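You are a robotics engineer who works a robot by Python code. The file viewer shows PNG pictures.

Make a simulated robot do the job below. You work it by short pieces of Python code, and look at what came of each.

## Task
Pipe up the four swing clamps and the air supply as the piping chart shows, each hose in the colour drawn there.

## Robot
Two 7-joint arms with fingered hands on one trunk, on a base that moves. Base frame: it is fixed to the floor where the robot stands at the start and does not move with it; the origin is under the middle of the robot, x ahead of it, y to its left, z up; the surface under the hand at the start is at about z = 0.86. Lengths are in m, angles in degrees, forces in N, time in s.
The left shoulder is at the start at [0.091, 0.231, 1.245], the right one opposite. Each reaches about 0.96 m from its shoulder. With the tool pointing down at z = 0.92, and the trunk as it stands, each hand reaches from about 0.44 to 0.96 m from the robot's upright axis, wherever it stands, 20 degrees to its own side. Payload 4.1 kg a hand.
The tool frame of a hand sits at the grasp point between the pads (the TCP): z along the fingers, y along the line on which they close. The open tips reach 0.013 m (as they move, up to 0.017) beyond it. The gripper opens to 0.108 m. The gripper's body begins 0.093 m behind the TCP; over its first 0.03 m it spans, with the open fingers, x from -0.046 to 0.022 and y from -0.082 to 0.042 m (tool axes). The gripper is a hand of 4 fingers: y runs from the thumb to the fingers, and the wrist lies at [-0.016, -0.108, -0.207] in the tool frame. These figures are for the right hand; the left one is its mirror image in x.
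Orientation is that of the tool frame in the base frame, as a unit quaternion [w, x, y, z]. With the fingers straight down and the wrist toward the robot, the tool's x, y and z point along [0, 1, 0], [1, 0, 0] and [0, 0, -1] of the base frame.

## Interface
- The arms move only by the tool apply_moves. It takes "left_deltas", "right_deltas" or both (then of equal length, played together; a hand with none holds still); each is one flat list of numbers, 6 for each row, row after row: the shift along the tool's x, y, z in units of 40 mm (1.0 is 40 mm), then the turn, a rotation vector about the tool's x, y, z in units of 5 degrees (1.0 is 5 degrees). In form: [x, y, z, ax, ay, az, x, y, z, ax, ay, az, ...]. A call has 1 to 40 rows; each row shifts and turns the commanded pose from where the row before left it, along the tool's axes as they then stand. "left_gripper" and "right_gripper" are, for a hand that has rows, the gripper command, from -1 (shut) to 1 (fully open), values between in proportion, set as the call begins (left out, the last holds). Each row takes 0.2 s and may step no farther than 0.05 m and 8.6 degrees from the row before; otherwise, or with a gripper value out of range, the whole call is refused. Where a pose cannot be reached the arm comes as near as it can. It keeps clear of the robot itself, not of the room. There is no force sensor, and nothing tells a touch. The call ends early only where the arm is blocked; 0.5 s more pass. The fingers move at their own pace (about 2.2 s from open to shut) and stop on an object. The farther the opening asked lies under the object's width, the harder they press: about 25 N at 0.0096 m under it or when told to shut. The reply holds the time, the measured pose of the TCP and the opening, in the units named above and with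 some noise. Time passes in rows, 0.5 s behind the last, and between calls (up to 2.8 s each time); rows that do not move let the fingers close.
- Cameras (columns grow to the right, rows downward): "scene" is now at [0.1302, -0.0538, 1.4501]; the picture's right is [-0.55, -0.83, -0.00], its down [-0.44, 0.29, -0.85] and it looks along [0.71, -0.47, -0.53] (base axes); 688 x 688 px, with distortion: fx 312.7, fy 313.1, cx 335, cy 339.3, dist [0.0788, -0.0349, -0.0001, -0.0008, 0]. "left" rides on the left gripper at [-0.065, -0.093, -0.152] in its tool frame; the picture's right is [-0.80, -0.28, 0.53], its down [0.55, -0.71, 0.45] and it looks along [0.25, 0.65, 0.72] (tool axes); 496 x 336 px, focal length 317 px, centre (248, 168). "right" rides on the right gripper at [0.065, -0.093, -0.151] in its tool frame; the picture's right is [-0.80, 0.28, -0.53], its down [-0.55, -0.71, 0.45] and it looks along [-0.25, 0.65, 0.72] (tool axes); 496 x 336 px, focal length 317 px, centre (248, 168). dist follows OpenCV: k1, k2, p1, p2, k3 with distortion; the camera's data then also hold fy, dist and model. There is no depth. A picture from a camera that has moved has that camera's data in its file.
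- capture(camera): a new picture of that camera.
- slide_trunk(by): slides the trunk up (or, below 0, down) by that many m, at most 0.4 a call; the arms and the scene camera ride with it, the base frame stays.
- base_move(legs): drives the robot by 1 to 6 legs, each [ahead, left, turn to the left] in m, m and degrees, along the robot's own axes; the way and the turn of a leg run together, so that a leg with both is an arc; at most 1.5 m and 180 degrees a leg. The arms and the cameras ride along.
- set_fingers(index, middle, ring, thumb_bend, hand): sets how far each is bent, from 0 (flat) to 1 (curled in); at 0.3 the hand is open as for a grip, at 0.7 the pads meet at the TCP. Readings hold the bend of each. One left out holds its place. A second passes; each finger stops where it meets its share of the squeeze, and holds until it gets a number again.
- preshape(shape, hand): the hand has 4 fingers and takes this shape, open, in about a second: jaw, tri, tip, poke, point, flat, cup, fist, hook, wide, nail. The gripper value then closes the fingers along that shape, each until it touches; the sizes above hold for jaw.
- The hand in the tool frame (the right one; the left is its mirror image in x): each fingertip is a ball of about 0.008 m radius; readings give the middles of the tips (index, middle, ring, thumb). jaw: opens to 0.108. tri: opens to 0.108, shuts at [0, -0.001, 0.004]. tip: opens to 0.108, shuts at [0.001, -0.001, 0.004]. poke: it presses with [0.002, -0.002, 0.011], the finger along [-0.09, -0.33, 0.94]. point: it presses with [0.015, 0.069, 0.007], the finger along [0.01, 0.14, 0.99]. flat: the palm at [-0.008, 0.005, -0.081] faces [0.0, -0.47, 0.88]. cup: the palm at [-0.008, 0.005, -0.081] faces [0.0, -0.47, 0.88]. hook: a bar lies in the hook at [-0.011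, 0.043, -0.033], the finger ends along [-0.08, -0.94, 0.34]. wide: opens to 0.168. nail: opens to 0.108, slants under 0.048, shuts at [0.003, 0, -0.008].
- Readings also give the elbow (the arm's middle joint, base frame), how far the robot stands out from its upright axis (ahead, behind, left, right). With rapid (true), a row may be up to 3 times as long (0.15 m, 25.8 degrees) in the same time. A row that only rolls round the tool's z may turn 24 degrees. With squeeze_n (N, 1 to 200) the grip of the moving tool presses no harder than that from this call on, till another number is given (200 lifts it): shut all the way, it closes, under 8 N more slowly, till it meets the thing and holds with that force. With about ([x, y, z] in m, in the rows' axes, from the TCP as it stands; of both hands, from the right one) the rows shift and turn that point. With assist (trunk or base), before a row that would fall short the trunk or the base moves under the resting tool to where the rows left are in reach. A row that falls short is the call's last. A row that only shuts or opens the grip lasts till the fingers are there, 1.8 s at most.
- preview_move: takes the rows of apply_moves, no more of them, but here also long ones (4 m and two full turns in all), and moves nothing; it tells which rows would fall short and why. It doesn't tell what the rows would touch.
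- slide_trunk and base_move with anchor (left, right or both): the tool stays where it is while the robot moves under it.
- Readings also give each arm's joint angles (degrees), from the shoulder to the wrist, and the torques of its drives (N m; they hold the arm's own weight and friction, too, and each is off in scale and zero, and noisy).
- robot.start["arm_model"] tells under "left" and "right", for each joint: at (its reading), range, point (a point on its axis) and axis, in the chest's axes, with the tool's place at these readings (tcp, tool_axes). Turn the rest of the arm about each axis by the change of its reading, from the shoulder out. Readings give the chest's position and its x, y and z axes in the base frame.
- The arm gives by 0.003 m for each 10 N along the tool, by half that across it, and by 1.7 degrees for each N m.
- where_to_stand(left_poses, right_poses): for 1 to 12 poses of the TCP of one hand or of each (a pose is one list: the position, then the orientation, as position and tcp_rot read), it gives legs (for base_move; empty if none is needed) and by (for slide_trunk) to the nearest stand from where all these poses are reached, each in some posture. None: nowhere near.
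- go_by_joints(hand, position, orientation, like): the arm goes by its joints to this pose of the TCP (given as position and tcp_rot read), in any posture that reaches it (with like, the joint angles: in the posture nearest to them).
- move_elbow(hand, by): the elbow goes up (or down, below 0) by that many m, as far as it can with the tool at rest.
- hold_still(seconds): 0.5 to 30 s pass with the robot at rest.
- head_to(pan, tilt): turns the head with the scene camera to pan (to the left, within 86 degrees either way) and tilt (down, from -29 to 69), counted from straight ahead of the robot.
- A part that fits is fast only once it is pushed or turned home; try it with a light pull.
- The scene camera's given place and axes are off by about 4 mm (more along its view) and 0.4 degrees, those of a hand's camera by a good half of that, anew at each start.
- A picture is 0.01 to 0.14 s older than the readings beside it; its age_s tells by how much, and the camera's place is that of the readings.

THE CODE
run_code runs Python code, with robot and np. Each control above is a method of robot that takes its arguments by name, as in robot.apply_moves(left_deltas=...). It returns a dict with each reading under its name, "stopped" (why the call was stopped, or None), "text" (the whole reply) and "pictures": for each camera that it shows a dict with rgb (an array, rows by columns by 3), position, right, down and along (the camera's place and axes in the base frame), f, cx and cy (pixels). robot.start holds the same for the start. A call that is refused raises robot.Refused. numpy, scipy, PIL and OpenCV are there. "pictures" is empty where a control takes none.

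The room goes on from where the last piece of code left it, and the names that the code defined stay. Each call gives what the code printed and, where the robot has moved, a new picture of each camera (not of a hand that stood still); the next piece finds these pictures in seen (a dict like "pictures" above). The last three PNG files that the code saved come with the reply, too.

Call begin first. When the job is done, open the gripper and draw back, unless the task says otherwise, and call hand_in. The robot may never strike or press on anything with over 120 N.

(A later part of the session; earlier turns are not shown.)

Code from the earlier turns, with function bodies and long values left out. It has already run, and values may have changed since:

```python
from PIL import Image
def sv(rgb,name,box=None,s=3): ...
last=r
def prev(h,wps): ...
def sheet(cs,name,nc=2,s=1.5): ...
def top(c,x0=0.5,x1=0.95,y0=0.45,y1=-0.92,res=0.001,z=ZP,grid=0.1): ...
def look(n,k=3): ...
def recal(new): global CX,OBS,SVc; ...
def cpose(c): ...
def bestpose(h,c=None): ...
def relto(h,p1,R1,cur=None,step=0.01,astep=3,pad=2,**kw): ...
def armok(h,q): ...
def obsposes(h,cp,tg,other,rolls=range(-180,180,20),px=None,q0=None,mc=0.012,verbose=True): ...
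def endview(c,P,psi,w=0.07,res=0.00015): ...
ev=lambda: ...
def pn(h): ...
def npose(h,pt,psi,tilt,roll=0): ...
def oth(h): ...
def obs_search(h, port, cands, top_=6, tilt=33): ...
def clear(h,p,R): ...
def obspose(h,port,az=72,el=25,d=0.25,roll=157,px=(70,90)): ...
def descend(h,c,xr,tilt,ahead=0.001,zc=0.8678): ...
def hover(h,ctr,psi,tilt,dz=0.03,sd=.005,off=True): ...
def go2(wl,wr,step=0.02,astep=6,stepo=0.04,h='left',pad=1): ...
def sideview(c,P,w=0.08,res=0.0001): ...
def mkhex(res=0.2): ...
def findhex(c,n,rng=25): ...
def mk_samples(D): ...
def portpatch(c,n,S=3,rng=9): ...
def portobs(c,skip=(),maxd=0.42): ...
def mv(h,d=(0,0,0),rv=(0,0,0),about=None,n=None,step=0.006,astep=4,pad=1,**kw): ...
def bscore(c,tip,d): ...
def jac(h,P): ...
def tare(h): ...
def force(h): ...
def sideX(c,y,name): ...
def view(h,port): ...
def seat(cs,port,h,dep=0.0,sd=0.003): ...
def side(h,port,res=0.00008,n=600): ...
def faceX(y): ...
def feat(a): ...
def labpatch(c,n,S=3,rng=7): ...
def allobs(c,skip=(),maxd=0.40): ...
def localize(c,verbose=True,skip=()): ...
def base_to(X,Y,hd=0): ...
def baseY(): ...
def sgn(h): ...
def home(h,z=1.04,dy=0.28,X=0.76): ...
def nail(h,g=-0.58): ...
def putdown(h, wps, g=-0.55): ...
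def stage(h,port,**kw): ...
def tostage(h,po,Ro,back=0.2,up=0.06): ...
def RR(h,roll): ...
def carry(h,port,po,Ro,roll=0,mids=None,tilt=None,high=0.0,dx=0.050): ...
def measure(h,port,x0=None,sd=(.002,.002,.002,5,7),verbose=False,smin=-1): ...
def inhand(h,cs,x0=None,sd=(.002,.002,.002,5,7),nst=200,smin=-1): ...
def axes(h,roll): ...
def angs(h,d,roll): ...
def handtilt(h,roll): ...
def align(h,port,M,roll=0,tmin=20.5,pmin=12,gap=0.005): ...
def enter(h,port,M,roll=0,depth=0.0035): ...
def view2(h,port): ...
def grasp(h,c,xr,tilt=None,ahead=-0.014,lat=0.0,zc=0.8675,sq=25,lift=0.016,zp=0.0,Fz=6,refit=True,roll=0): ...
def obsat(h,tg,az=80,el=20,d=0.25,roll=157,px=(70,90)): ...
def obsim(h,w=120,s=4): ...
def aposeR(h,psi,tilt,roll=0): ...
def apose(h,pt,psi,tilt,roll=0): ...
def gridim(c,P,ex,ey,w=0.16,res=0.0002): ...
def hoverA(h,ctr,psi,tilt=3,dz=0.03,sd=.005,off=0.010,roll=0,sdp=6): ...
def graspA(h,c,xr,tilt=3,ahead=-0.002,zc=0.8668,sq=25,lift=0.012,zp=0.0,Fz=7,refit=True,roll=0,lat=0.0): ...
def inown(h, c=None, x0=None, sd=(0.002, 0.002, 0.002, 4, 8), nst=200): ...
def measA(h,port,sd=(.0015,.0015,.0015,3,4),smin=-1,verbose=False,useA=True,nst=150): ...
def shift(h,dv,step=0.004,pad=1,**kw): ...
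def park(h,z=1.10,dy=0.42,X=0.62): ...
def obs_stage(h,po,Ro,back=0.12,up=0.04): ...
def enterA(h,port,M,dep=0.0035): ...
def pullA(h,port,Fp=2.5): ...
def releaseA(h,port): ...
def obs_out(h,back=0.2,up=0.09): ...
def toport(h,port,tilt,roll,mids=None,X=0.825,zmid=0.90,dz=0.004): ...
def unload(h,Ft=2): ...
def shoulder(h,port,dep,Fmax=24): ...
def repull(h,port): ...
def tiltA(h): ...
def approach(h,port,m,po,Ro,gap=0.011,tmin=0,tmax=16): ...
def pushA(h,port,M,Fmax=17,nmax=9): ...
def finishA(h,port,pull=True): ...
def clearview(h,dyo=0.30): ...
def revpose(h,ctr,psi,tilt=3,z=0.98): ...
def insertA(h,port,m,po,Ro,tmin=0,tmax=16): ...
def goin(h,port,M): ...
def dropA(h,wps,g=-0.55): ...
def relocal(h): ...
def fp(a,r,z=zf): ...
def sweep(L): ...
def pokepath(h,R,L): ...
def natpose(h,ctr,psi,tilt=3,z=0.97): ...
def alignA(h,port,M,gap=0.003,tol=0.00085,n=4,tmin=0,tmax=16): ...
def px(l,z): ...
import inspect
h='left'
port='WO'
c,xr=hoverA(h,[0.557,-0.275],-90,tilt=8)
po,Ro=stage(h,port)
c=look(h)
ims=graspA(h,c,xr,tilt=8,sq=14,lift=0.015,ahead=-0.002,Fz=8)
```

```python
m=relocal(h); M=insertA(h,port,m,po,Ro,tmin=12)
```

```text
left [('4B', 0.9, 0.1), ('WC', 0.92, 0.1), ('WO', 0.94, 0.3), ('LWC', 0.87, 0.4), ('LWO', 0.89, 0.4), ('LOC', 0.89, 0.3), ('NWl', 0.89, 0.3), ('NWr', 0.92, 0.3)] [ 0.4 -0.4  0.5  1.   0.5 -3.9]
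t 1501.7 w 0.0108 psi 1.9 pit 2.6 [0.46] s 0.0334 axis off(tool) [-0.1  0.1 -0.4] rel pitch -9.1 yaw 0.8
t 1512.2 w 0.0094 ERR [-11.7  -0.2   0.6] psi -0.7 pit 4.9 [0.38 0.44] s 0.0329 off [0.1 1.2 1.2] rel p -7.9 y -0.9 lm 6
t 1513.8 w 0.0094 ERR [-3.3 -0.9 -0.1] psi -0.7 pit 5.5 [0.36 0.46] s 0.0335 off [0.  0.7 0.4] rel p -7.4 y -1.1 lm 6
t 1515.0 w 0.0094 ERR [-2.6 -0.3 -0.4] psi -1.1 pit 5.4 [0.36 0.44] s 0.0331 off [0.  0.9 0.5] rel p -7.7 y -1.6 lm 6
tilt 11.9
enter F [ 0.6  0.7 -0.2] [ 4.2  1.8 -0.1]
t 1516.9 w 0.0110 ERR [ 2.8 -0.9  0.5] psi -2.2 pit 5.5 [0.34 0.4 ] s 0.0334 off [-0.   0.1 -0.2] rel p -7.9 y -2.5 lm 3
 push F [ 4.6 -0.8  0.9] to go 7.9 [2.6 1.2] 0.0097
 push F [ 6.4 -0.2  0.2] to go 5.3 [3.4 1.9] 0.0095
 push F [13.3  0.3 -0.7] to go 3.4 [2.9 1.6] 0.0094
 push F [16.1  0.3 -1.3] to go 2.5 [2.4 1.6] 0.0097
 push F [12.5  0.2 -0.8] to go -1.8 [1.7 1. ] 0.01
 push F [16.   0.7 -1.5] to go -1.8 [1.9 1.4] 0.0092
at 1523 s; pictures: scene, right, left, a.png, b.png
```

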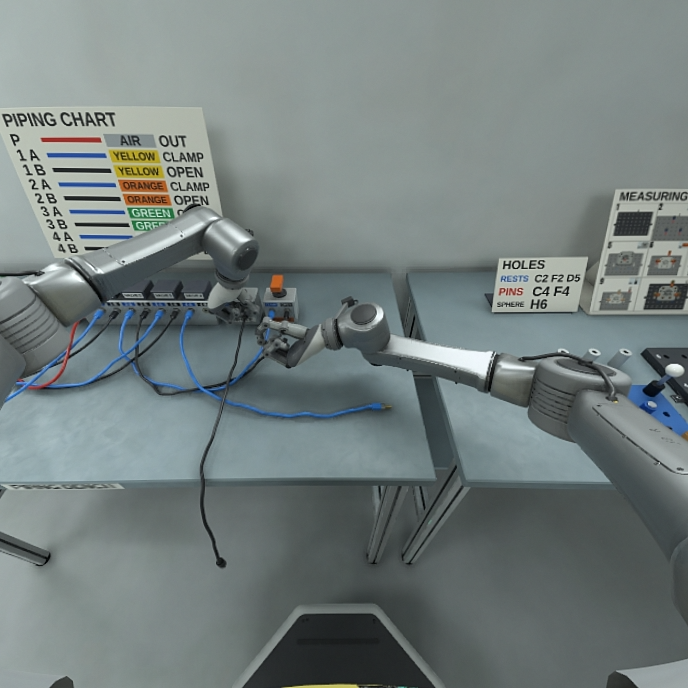

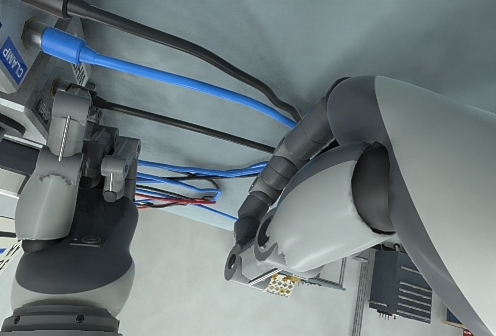

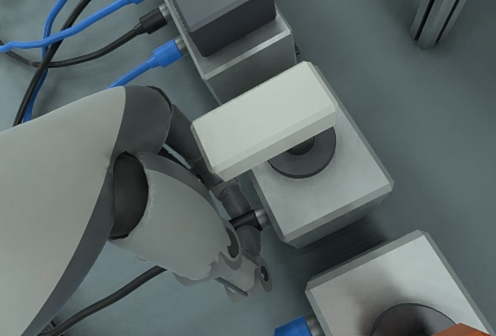

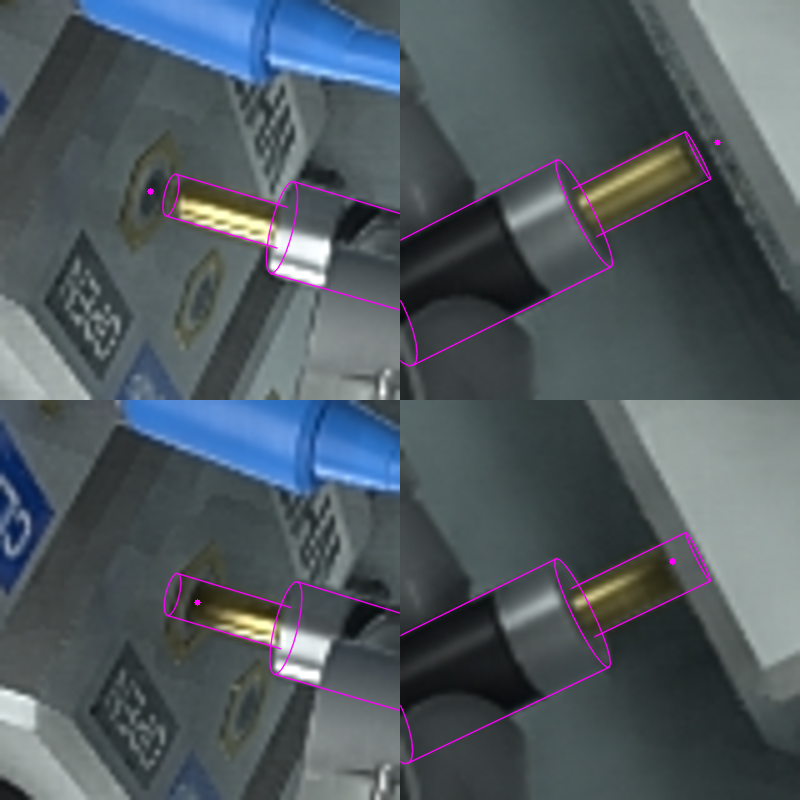

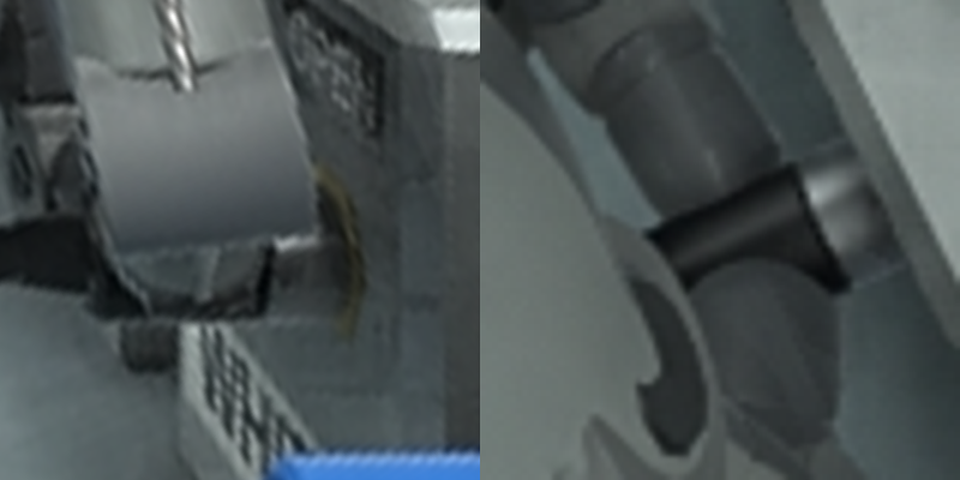

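```python
finishA(h,port)
c=clearview(h,dyo=0.25)
```

```text
pull F [ 7.9  1.3 -1.2] [-0.7  0.3 -0.4]
 pull F [ 1.9  1.5 -1.1] [-0.6  0.5 -0.3]
 pull F [-2.6  1.8 -1. ] [-0.9  0.5 -0.2]
held True
left w 0.0207 [-0.0019, 0.0168, -0.0079] [-0.0009, -0.0183, -0.0091] [0.71, 0.95, 0.97, 0.31]
gap -0.3 mm psi -0.3 pit 0.8 [0.37] [-16.9  -0.    0. ]
!! off by 0.0054 0 ["right joints allow a turn about the tool's z of: [310.0, -110.0]"]
left p [ 0.7195 -0.3422  1.0792] x [0.406 0.907 0.107] y [ 0.876 -0.42   0.238] z [ 0.261 -0.003 -0.965] w 0.018 q [19.5, 91.7, -19.7, 134.3, 57.9, -45.3, 36.6] elb [ 0.291 -0.088  1.237]
at 1538 s; pictures: scene, right, left, a.png, b.png
```

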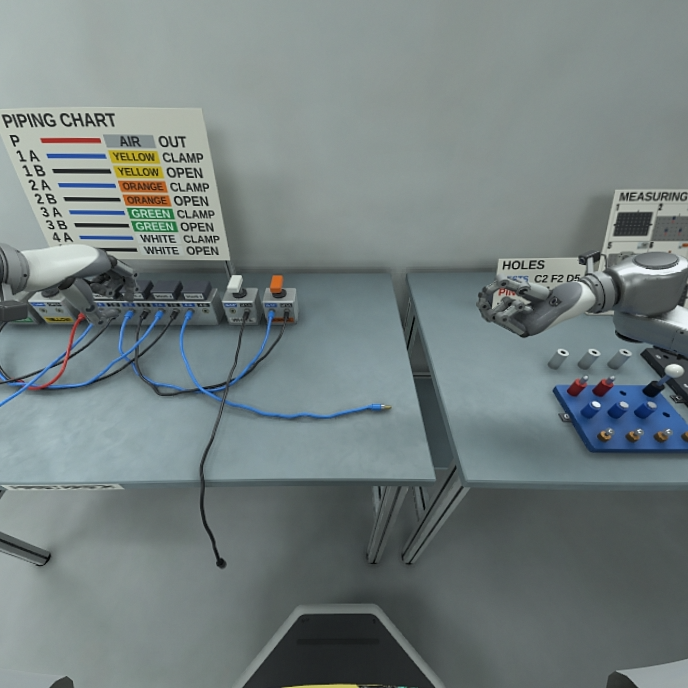

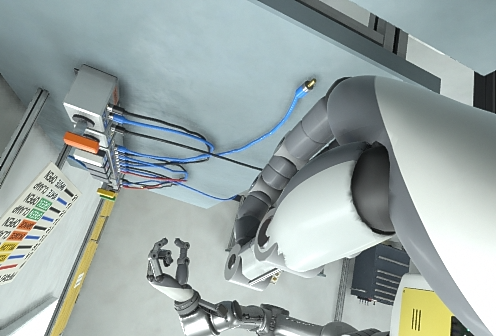

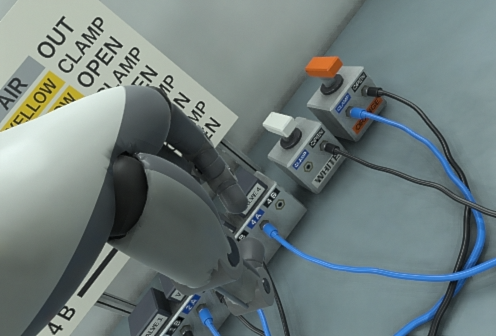

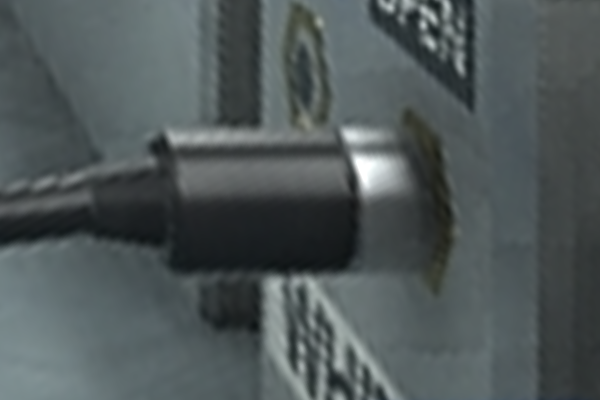

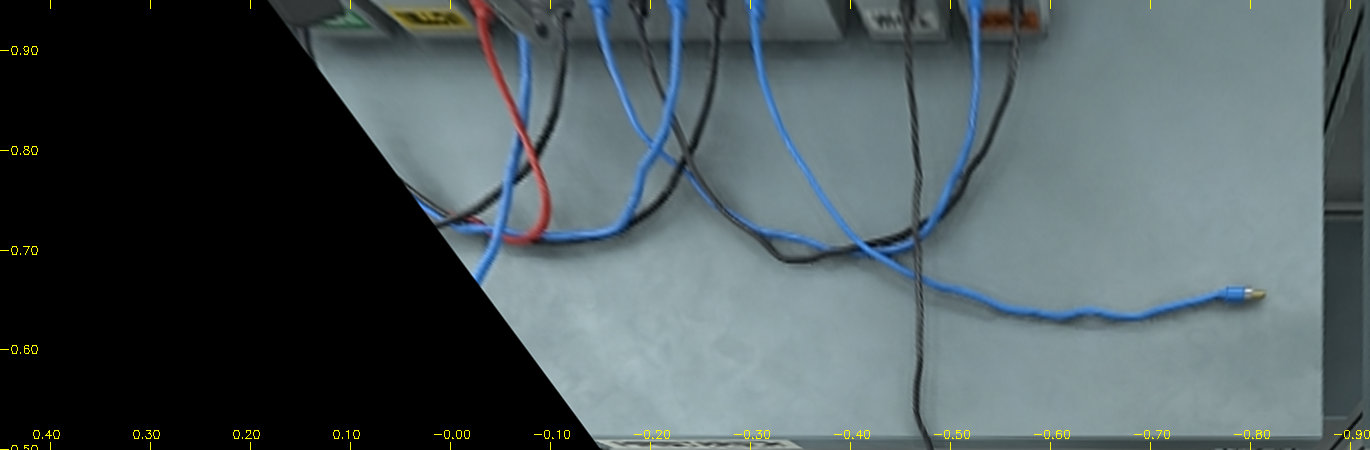

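```python
h='left';port='WC'
obs_stage(h,po,Ro,back=0.48,up=0.11)
natpose(h,[0.656,-0.785],-86,z=1.0)
nail(h)
c,xr=hoverA(h,[0.656,-0.785],-86,tilt=8)
po,Ro=stage(h,port)
print(prev(h,[apose(h,[0.656,-0.785,0.868],-86,8),apose(h,[0.70,-0.72,0.93],-65,7,5),apose(h,[0.76,-0.60,0.97],-35,9,12),apose(h,[0.79,-0.47,0.96],-10,11,16),apose(h,[0.83,-0.439,0.92],0,12,20),apose(h,[0.895,-0.439,0.911],0,12,20)])['text'])
```

```text
(np.float64(0.0), array([ 109.,   25.,  -96.,  107., -114.,   75.,  -63.]), np.float64(37.0), array([ 0.61, -0.48,  1.37])) 0.216
left p [ 0.657  -0.7842  0.9921] x [-0.066  0.996 -0.053] y [0.998 0.067 0.001] z [ 0.004 -0.053 -0.999] w 0.018 q [109.0, 25.9, -95.5, 108.9, -114.0, 74.8, -62.8] elb [ 0.607 -0.482  1.369]
left w 0.0213 [-0.0015, 0.0193, -0.0075] [0.0007, -0.02, -0.0097] [0.7, 0.93, 0.95, 0.29]
left p [ 0.6453 -0.7839  0.8885] x [-0.068  0.988 -0.138] y [0.998 0.069 0.002] z [ 0.012 -0.138 -0.99 ] w 0.0213 q [98.7, 20.9, -100.9, 109.8, -129.6, 73.0, -51.1] elb [ 0.624 -0.493  1.291]
[  0.6583  -0.7855   0.868  -90.8628   0.    ] [np.float64(0.39)]
obs [ 0.7735 -0.4936  0.9739] [0.023 0.09  0.213] (np.float64(0.0), array([ 53.,  21., -64.,  71., -52.,  33., -65.]), np.float64(44.0)) 0.081
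every row is in reach
left fingertips at the last pose, as now bent (base frame): [[0.686, -0.712, 0.901], [0.664, -0.712, 0.947], [0.646, -0.707, 0.954], [0.671, -0.745, 0.916]]
at 1547 s; pictures: scene, right, left, a.png
```

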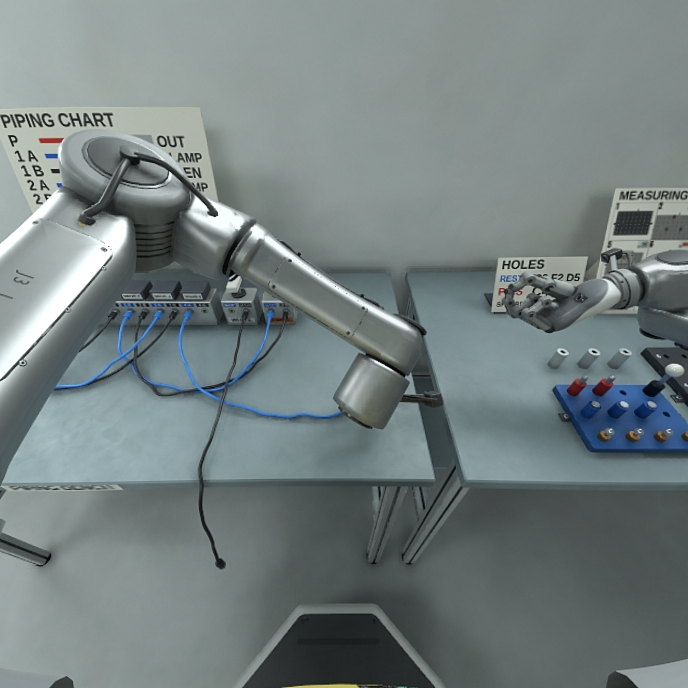

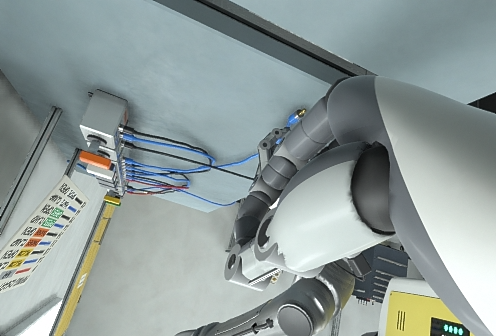

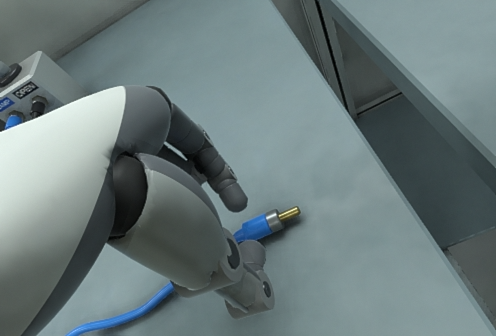

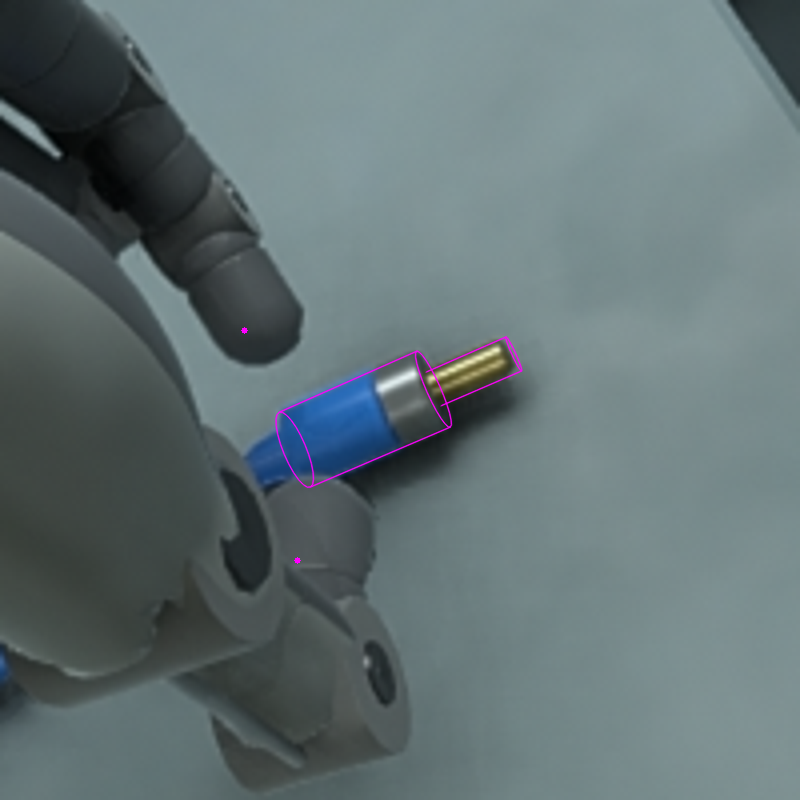

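```python
ims=graspA(h,c,xr,tilt=8,sq=14,lift=0.015,ahead=-0.002,Fz=8)
sheet(ims,'a.png')
if last[h+'_grip_width']>0.008:
    m=toport(h,port,12,20,mids=[(0.71,-0.765,0.915,-68),(0.775,-0.67,0.96,-38),(0.805,-0.55,0.965,-14),(0.815,-0.45,0.955,-3)],X=0.83,dz=0.01)
```

```text
refit [-0.6  1.2  0. ] [np.float64(0.4)]
F [-0.6  0.7 -3.7] [ 0.6592 -0.7793  0.8683]
F [ 0.2 -0.  -7.4] [ 0.6587 -0.7794  0.8688]
F [  0.7  -0.8 -12.4] [ 0.6587 -0.7794  0.8686]
left w 0.0137 [-0.0028, 0.0118, -0.0088] [-0.0011, -0.0135, -0.0095] [0.73, 0.96, 0.97, 0.31]
[ 0.659  -0.7802  0.8585] idx [ 0.6708 -0.782   0.8676] th [ 0.6471 -0.7814  0.8683] w 0.0131 [-0.0028, 0.0118, -0.0088] [-0.0027, -0.0119, -0.0095] [17.5  4.9  5.5  0.1 -0.   0.3  0. ]
[ 0.659  -0.7798  0.869 ] idx [ 0.6708 -0.7805  0.8773] th [ 0.6464 -0.7798  0.8781] w 0.0118 [-0.0017, 0.0117, -0.0082] [-0.0015, -0.0127, -0.0089] [19.6  5.8  7.3 -0.4 -0.3  0.5  0.1]
left p [ 0.8289 -0.4409  0.913 ] x [-0.978 -0.067 -0.196] y [ 0.005  0.94  -0.342] z [ 0.207 -0.336 -0.919] w 0.0104 q [85.9, 56.4, -96.4, 83.5, -99.8, 74.0, -36.8] elb [ 0.558 -0.254  1.273]
left [('4B', 0.9, 0.2), ('WC', 0.92, 0.4), ('L4B', 0.92, 0.2), ('LWC', 0.89, 0.2), ('LWO', 0.91, 0.1), ('NWl', 0.9, 0.1)] [ 0.8 -1.9 -0.6 -1.3 -0.6 -0.7]
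t 1558.4 w 0.0104 psi 0.9 pit 1.0 [0.43] s 0.0342 axis off(tool) [ 0.1 -0.1  0.7] rel pitch -10.6 yaw 0.7
at 1558 s; pictures: scene, left, a.png, b.png
```

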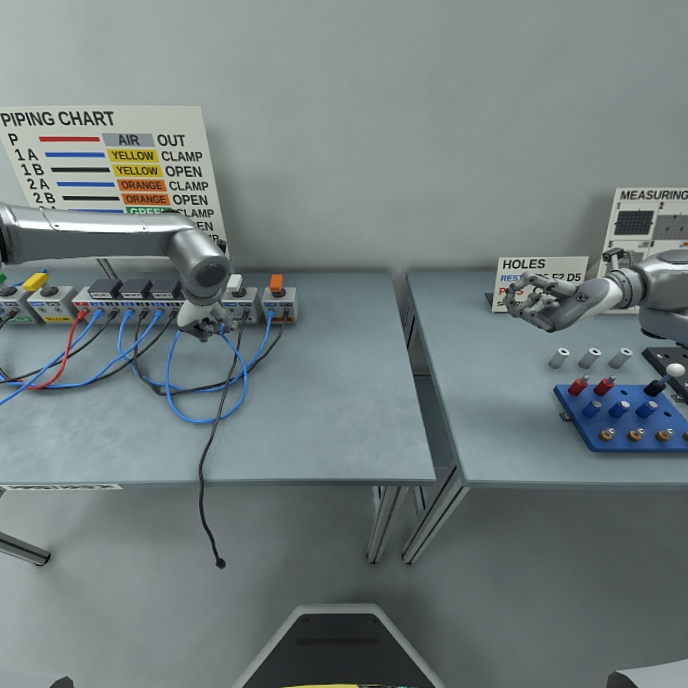

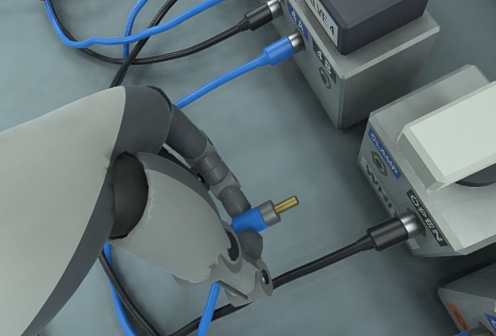

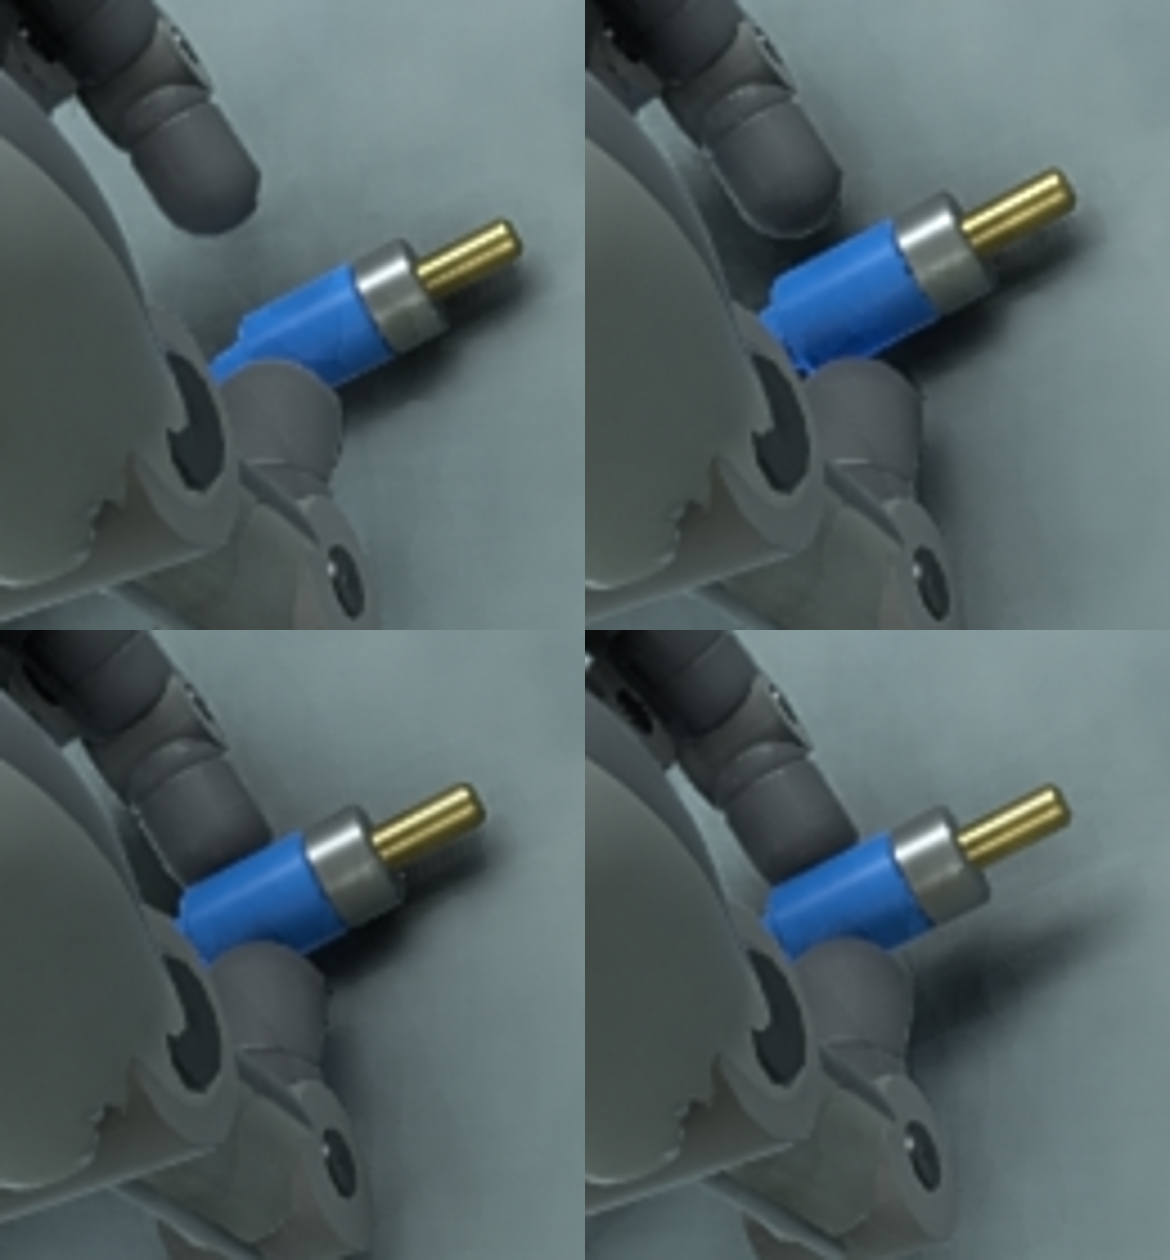

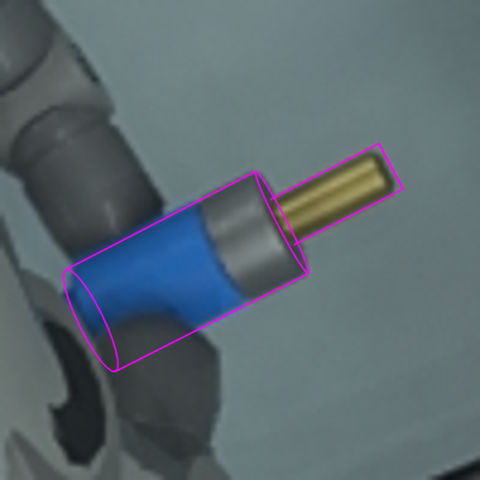

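```python
m=relocal(h); M=insertA(h,port,m,po,Ro,tmin=12)
```

```text
left [('4B', 0.89, 0.2), ('WC', 0.92, 0.4), ('L4B', 0.93, 0.2), ('LWC', 0.89, 0.2), ('LWO', 0.91, 0.1), ('NWl', 0.9, 0.1)] [ 0.8 -1.9 -0.6 -1.4 -0.6 -0.6]
t 1558.4 w 0.0104 psi 0.8 pit 0.0 [0.43] s 0.0342 axis off(tool) [ 0.1 -0.   0.5] rel pitch -11.6 yaw 0.9
t 1563.7 w 0.0098 ERR [-9.8 -2.6  1. ] psi -0.7 pit 2.1 [0.35 0.47] s 0.0341 off [0.1 0.3 0.6] rel p -10.6 y -0.4 lm 6
t 1565.0 w 0.0112 ERR [-3.5  2.1 -0.2] psi -0.3 pit 0.3 [0.26 0.44] s 0.0335 off [0.2 0.8 1.1] rel p -12.2 y 0.6 lm 6
t 1566.1 w 0.0112 ERR [-2.9  1.3 -0.5] psi 0.3 pit 0.7 [0.24 0.46] s 0.0331 off [0.2 0.8 1. ] rel p -11.6 y 1.0 lm 6
t 1567.2 w 0.0112 ERR [-3.  -2.3  1.5] psi -0.8 pit 2.8 [0.2  0.45] s 0.0325 off [0.1 0.2 0.3] rel p -10.0 y -0.6 lm 5
t 1568.3 w 0.0112 ERR [-2.8  1.  -0.8] psi -0.3 pit 0.9 [0.22 0.45] s 0.0328 off [0.2 0.7 0.9] rel p -11.5 y 0.4 lm 6
tilt 11.9
enter F [ 2.2 -0.1 -0.4] [5.7 0.3 0.4]
t 1569.6 w 0.0112 ERR [ 3.2  0.5 -0. ] psi 0.0 pit 0.9 [0.19 0.43] s 0.0339 off [0.2 0.5 1.1] rel p -11.5 y 0.7 lm 4
 push F [ 5.2 -0.2 -0.6] to go 9.5 [2.4 0.1] 0.0099
 push F [ 5.1 -0.  -1. ] to go 6.4 [2.8 0.1] 0.01
 push F [ 8.6  0.7 -0.5] to go 4.4 [3.  1.5] 0.0106
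 push F [14.5  0.9 -1.3] to go 3.7 [2.2 0.5] 0.0105
 push F [13.5  1.5 -0.6] to go 2.3 [2.2 0.4] 0.0112
 push F [15.   1.  -1.4] to go -0.3 [1.7 0.6] 0.0112
 push F [19.6  0.7 -1.7] to go -0.8 [1.5 0.5] 0.0106
at 1575 s; pictures: scene, right, left, a.png, b.png
```

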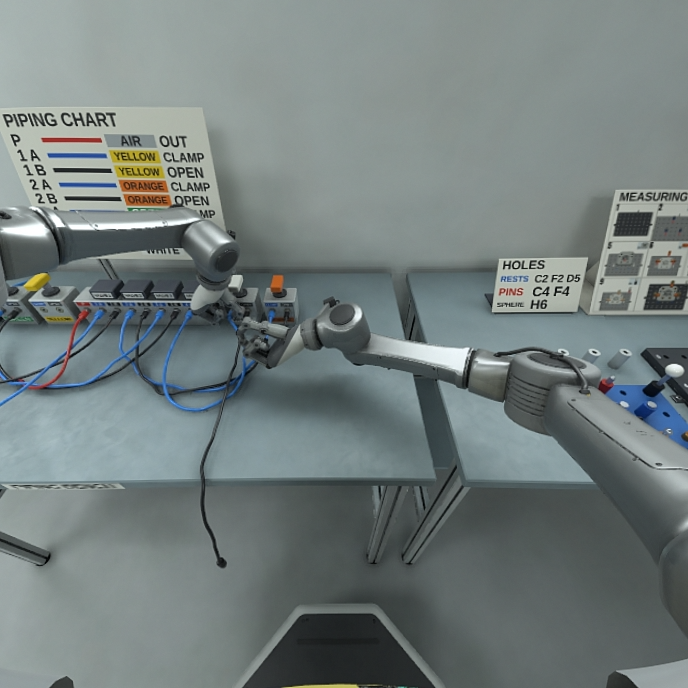

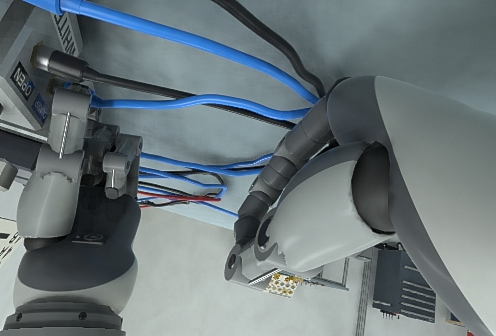

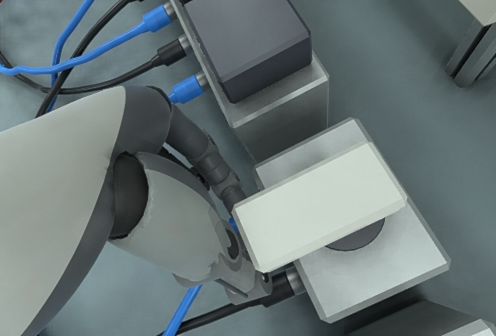

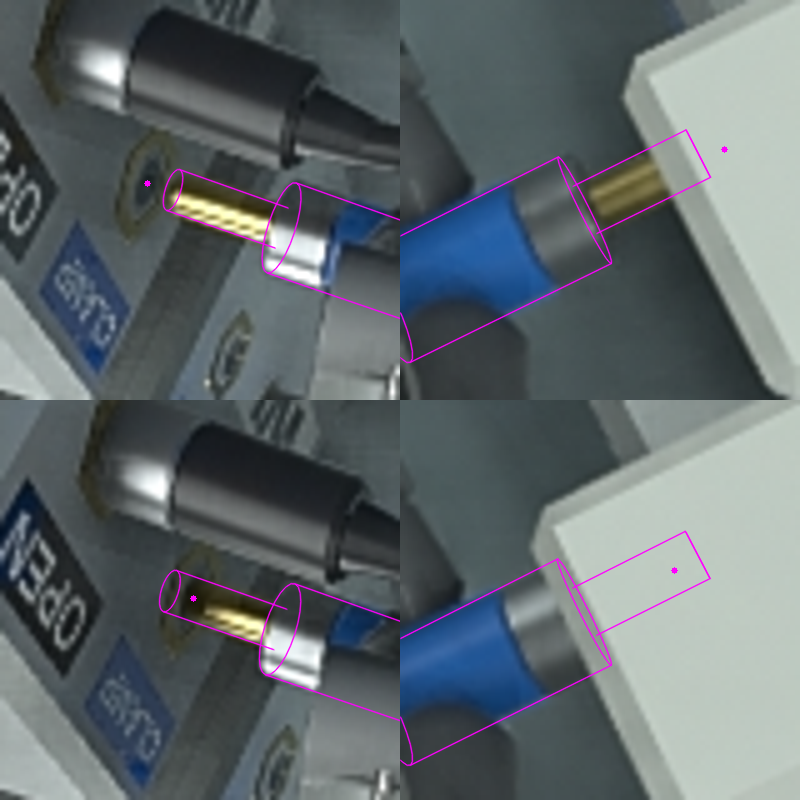

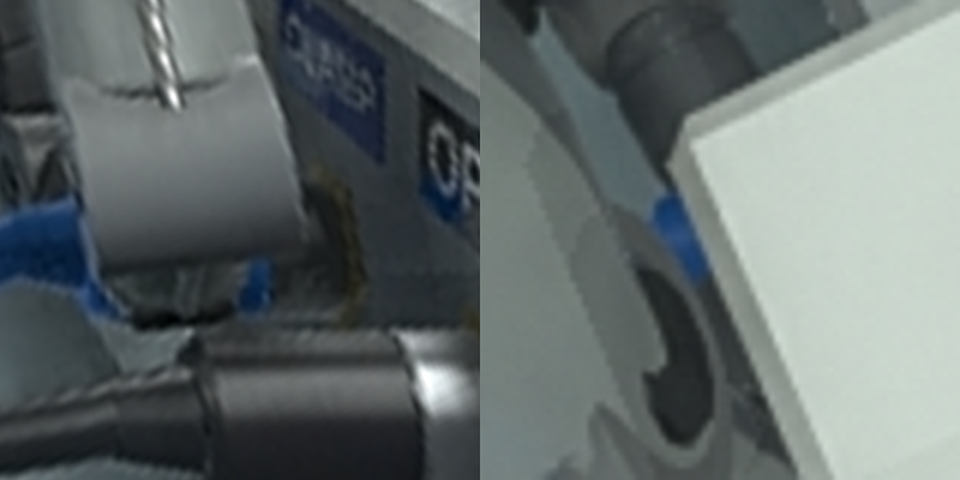

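```python
finishA(h,port)
c=clearview(h,dyo=0.25)
C1=c
```

```text
pull F [11.4 -0.2 -0.9] [-0.3 -0.4 -0.3]
 pull F [ 3.6  0.6 -0.7] [-0.5 -0.4  0.5]
 pull F [-3.7  1.  -0.1] [-1.2 -0.   0.8]
held True
left w 0.0196 [-0.0024, 0.0169, -0.0073] [-0.0007, -0.018, -0.0096] [0.71, 0.96, 0.97, 0.3]
gap -0.2 mm psi 0.1 pit -0.2 [0.42] [-17.  -0.   0.]
left p [ 0.7184 -0.3414  1.0791] x [0.413 0.904 0.11 ] y [ 0.874 -0.427  0.232] z [ 0.257 -0.    -0.966] w 0.0208 q [20.2, 92.0, -19.9, 134.2, 58.9, -45.5, 35.8] elb [ 0.294 -0.085  1.235]
at 1590 s; pictures: scene, right, left, a.png, b.png
```

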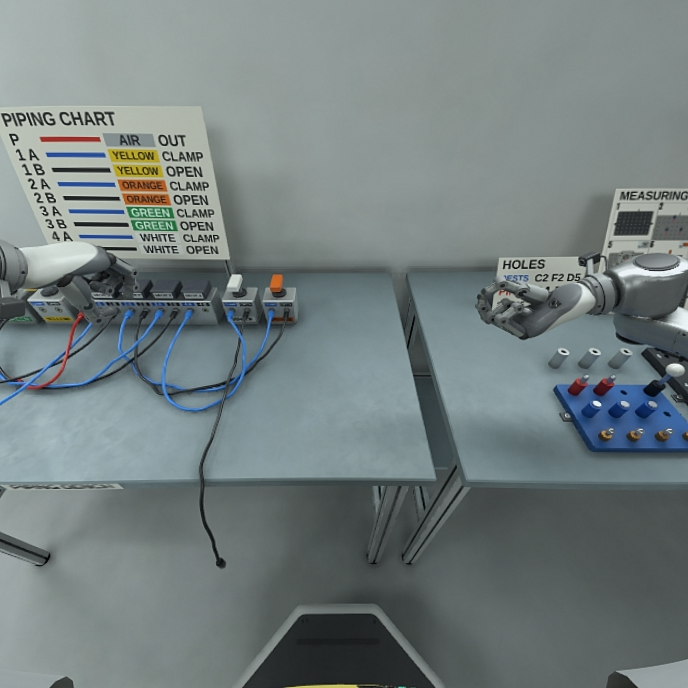

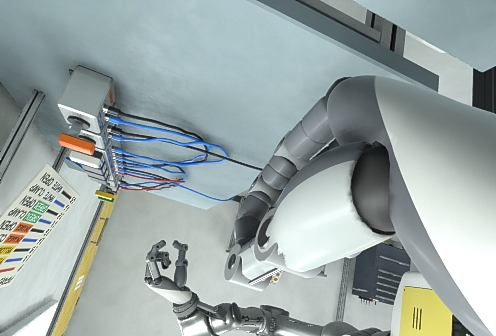

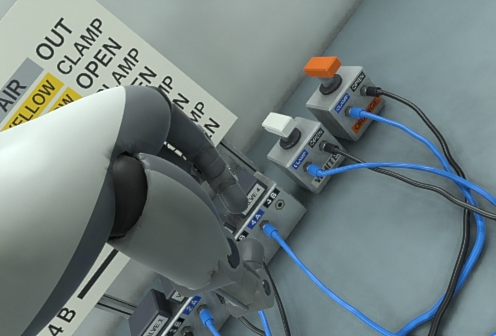

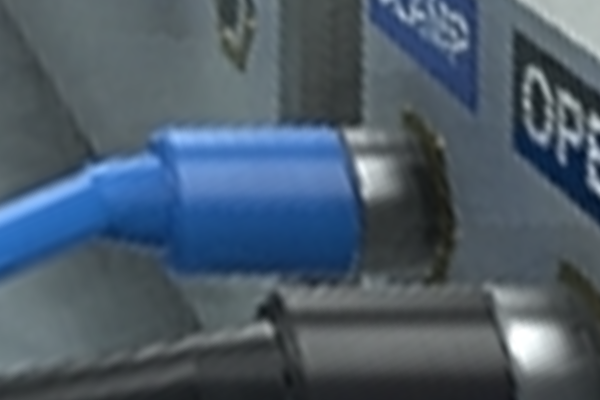

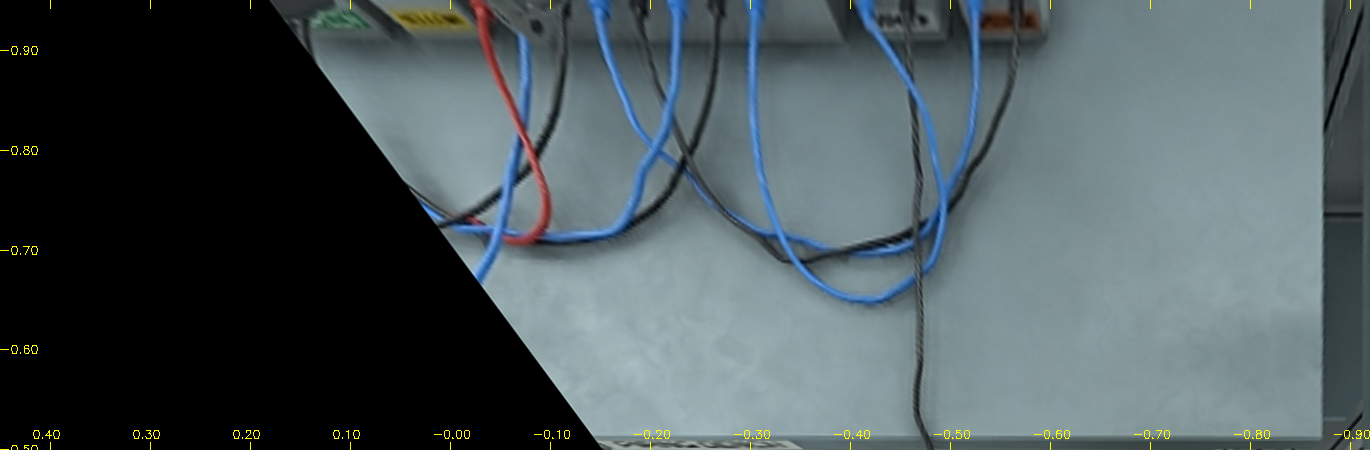

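```python
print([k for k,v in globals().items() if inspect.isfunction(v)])
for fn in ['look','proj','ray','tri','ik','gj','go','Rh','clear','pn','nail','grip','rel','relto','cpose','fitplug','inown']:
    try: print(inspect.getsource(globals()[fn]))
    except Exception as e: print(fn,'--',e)
home('right',z=1.08,dy=0.3,X=0.72)
base_to(-0.05,-0.25)
C2=look('scene');Image.fromarray(top(C2)).save('b.png')
```

```text
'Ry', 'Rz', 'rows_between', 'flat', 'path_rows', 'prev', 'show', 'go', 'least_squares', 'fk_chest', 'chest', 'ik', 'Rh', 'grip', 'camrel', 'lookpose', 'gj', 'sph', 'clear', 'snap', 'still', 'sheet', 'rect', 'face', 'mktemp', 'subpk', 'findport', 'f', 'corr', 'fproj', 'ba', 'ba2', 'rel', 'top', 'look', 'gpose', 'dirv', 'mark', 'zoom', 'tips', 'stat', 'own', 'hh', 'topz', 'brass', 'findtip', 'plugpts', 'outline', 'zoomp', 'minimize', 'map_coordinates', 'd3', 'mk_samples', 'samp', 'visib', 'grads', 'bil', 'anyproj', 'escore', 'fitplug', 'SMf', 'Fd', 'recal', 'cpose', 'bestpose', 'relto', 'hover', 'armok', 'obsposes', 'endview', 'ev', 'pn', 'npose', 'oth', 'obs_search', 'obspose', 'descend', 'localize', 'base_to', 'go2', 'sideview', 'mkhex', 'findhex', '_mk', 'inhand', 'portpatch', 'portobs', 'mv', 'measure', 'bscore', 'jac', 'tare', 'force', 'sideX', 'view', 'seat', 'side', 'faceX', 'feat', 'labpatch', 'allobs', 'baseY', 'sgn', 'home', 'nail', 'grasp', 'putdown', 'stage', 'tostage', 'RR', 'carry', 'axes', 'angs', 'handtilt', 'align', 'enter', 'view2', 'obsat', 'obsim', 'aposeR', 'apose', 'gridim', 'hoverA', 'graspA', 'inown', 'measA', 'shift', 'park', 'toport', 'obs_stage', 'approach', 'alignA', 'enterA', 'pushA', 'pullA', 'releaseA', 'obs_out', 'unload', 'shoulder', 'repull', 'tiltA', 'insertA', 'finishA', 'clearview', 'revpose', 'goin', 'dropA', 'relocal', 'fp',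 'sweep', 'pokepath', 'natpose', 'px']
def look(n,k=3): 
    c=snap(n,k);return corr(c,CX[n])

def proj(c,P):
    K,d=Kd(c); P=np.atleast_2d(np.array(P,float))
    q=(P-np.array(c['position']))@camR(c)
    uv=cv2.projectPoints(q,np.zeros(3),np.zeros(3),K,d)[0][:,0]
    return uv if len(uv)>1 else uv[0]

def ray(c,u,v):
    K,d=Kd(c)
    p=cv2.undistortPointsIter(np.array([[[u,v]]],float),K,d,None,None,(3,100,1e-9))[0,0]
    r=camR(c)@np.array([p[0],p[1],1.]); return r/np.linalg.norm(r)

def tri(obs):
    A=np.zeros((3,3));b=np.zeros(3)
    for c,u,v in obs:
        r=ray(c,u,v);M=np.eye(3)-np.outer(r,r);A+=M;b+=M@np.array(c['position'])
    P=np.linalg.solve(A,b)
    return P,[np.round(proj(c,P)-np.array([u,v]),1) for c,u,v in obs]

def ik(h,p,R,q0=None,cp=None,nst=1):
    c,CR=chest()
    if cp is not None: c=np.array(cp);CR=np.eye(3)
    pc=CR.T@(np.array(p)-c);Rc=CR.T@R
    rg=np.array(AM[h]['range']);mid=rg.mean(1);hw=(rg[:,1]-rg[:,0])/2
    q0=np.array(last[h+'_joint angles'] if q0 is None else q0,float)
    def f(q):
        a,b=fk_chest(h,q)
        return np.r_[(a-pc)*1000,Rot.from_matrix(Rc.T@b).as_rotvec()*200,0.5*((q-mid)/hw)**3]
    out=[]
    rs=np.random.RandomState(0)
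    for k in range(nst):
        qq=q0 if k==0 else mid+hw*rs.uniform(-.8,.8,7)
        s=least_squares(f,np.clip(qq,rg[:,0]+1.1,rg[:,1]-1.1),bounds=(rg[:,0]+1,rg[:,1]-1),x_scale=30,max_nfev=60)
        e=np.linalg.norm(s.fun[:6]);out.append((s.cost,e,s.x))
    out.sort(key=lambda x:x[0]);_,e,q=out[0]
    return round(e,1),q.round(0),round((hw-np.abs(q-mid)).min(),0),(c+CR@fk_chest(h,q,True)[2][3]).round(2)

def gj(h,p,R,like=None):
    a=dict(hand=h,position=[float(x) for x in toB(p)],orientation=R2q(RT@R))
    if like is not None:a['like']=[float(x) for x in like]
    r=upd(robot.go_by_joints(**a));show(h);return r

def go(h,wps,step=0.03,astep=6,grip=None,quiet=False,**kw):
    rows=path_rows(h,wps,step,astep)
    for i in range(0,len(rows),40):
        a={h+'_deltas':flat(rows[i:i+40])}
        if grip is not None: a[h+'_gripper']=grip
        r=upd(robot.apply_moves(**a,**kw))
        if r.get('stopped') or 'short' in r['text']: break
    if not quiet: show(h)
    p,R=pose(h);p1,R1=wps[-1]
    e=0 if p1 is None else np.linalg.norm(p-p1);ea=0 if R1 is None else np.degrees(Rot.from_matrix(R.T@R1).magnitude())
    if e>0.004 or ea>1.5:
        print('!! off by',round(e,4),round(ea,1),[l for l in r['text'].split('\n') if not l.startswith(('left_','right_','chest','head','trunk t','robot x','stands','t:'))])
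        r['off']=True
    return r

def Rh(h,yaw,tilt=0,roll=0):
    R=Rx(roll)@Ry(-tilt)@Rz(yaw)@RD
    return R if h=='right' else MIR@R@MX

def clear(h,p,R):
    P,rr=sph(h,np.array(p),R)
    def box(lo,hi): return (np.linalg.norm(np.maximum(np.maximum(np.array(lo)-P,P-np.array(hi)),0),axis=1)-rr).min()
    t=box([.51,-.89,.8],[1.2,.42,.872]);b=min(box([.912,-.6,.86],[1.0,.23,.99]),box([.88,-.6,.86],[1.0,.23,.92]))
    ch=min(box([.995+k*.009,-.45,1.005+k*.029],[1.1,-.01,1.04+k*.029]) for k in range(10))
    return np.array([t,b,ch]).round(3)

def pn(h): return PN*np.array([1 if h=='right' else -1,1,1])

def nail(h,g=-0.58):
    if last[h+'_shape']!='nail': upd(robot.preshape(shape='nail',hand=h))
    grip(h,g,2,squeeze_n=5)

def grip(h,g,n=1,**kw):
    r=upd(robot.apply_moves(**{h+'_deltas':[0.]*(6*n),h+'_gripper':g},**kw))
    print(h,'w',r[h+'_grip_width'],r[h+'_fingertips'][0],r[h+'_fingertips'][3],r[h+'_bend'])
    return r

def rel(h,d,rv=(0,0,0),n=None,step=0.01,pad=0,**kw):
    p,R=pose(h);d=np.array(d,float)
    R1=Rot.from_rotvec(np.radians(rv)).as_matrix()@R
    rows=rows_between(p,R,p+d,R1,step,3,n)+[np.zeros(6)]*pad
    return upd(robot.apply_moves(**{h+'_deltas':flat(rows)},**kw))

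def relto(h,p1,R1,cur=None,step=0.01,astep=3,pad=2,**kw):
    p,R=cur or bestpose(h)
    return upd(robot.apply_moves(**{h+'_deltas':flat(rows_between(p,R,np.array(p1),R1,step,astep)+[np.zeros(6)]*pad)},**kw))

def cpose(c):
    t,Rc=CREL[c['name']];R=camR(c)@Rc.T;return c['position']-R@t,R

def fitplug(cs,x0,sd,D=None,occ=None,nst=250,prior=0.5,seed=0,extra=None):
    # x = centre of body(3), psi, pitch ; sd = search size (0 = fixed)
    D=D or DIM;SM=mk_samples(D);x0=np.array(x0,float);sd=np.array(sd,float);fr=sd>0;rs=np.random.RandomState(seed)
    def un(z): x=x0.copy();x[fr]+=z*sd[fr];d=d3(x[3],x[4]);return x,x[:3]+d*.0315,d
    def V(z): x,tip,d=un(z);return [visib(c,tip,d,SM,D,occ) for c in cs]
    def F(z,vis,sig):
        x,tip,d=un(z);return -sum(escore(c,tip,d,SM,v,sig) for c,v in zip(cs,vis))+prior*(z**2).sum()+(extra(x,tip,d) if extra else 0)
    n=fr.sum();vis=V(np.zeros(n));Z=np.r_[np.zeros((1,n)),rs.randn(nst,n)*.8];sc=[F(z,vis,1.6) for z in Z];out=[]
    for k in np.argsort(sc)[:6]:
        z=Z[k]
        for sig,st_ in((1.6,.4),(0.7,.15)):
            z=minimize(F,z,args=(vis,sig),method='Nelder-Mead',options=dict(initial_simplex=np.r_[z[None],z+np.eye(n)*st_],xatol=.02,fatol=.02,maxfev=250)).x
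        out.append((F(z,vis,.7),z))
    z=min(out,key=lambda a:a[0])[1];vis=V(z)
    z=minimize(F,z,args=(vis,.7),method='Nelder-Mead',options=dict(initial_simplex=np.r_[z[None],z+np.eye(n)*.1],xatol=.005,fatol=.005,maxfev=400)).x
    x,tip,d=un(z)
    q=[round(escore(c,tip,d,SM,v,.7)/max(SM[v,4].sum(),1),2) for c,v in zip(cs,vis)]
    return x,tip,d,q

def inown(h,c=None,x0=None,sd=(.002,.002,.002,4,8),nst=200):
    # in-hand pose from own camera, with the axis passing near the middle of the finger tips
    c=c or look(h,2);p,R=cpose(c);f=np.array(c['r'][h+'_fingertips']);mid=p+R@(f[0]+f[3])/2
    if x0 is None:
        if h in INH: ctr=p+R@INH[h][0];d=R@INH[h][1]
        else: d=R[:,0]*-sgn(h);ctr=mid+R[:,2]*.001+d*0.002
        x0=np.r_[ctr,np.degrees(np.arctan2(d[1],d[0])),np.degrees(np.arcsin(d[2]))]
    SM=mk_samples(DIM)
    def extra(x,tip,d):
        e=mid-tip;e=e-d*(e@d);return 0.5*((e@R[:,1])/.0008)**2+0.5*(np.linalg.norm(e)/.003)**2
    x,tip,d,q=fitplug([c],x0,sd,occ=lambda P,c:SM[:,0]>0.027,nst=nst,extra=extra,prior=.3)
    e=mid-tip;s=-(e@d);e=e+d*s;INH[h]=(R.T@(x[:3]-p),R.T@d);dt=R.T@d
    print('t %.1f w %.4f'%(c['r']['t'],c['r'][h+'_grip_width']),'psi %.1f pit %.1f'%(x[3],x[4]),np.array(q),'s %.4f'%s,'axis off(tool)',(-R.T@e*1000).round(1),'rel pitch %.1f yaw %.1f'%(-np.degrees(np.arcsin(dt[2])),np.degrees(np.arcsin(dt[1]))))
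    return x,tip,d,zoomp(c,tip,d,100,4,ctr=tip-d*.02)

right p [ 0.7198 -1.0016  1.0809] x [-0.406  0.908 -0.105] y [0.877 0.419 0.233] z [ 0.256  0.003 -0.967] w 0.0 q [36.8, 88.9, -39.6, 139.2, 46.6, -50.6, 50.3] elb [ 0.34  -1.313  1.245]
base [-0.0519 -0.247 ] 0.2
at 1597 s; pictures: scene, right, left, b.png
```

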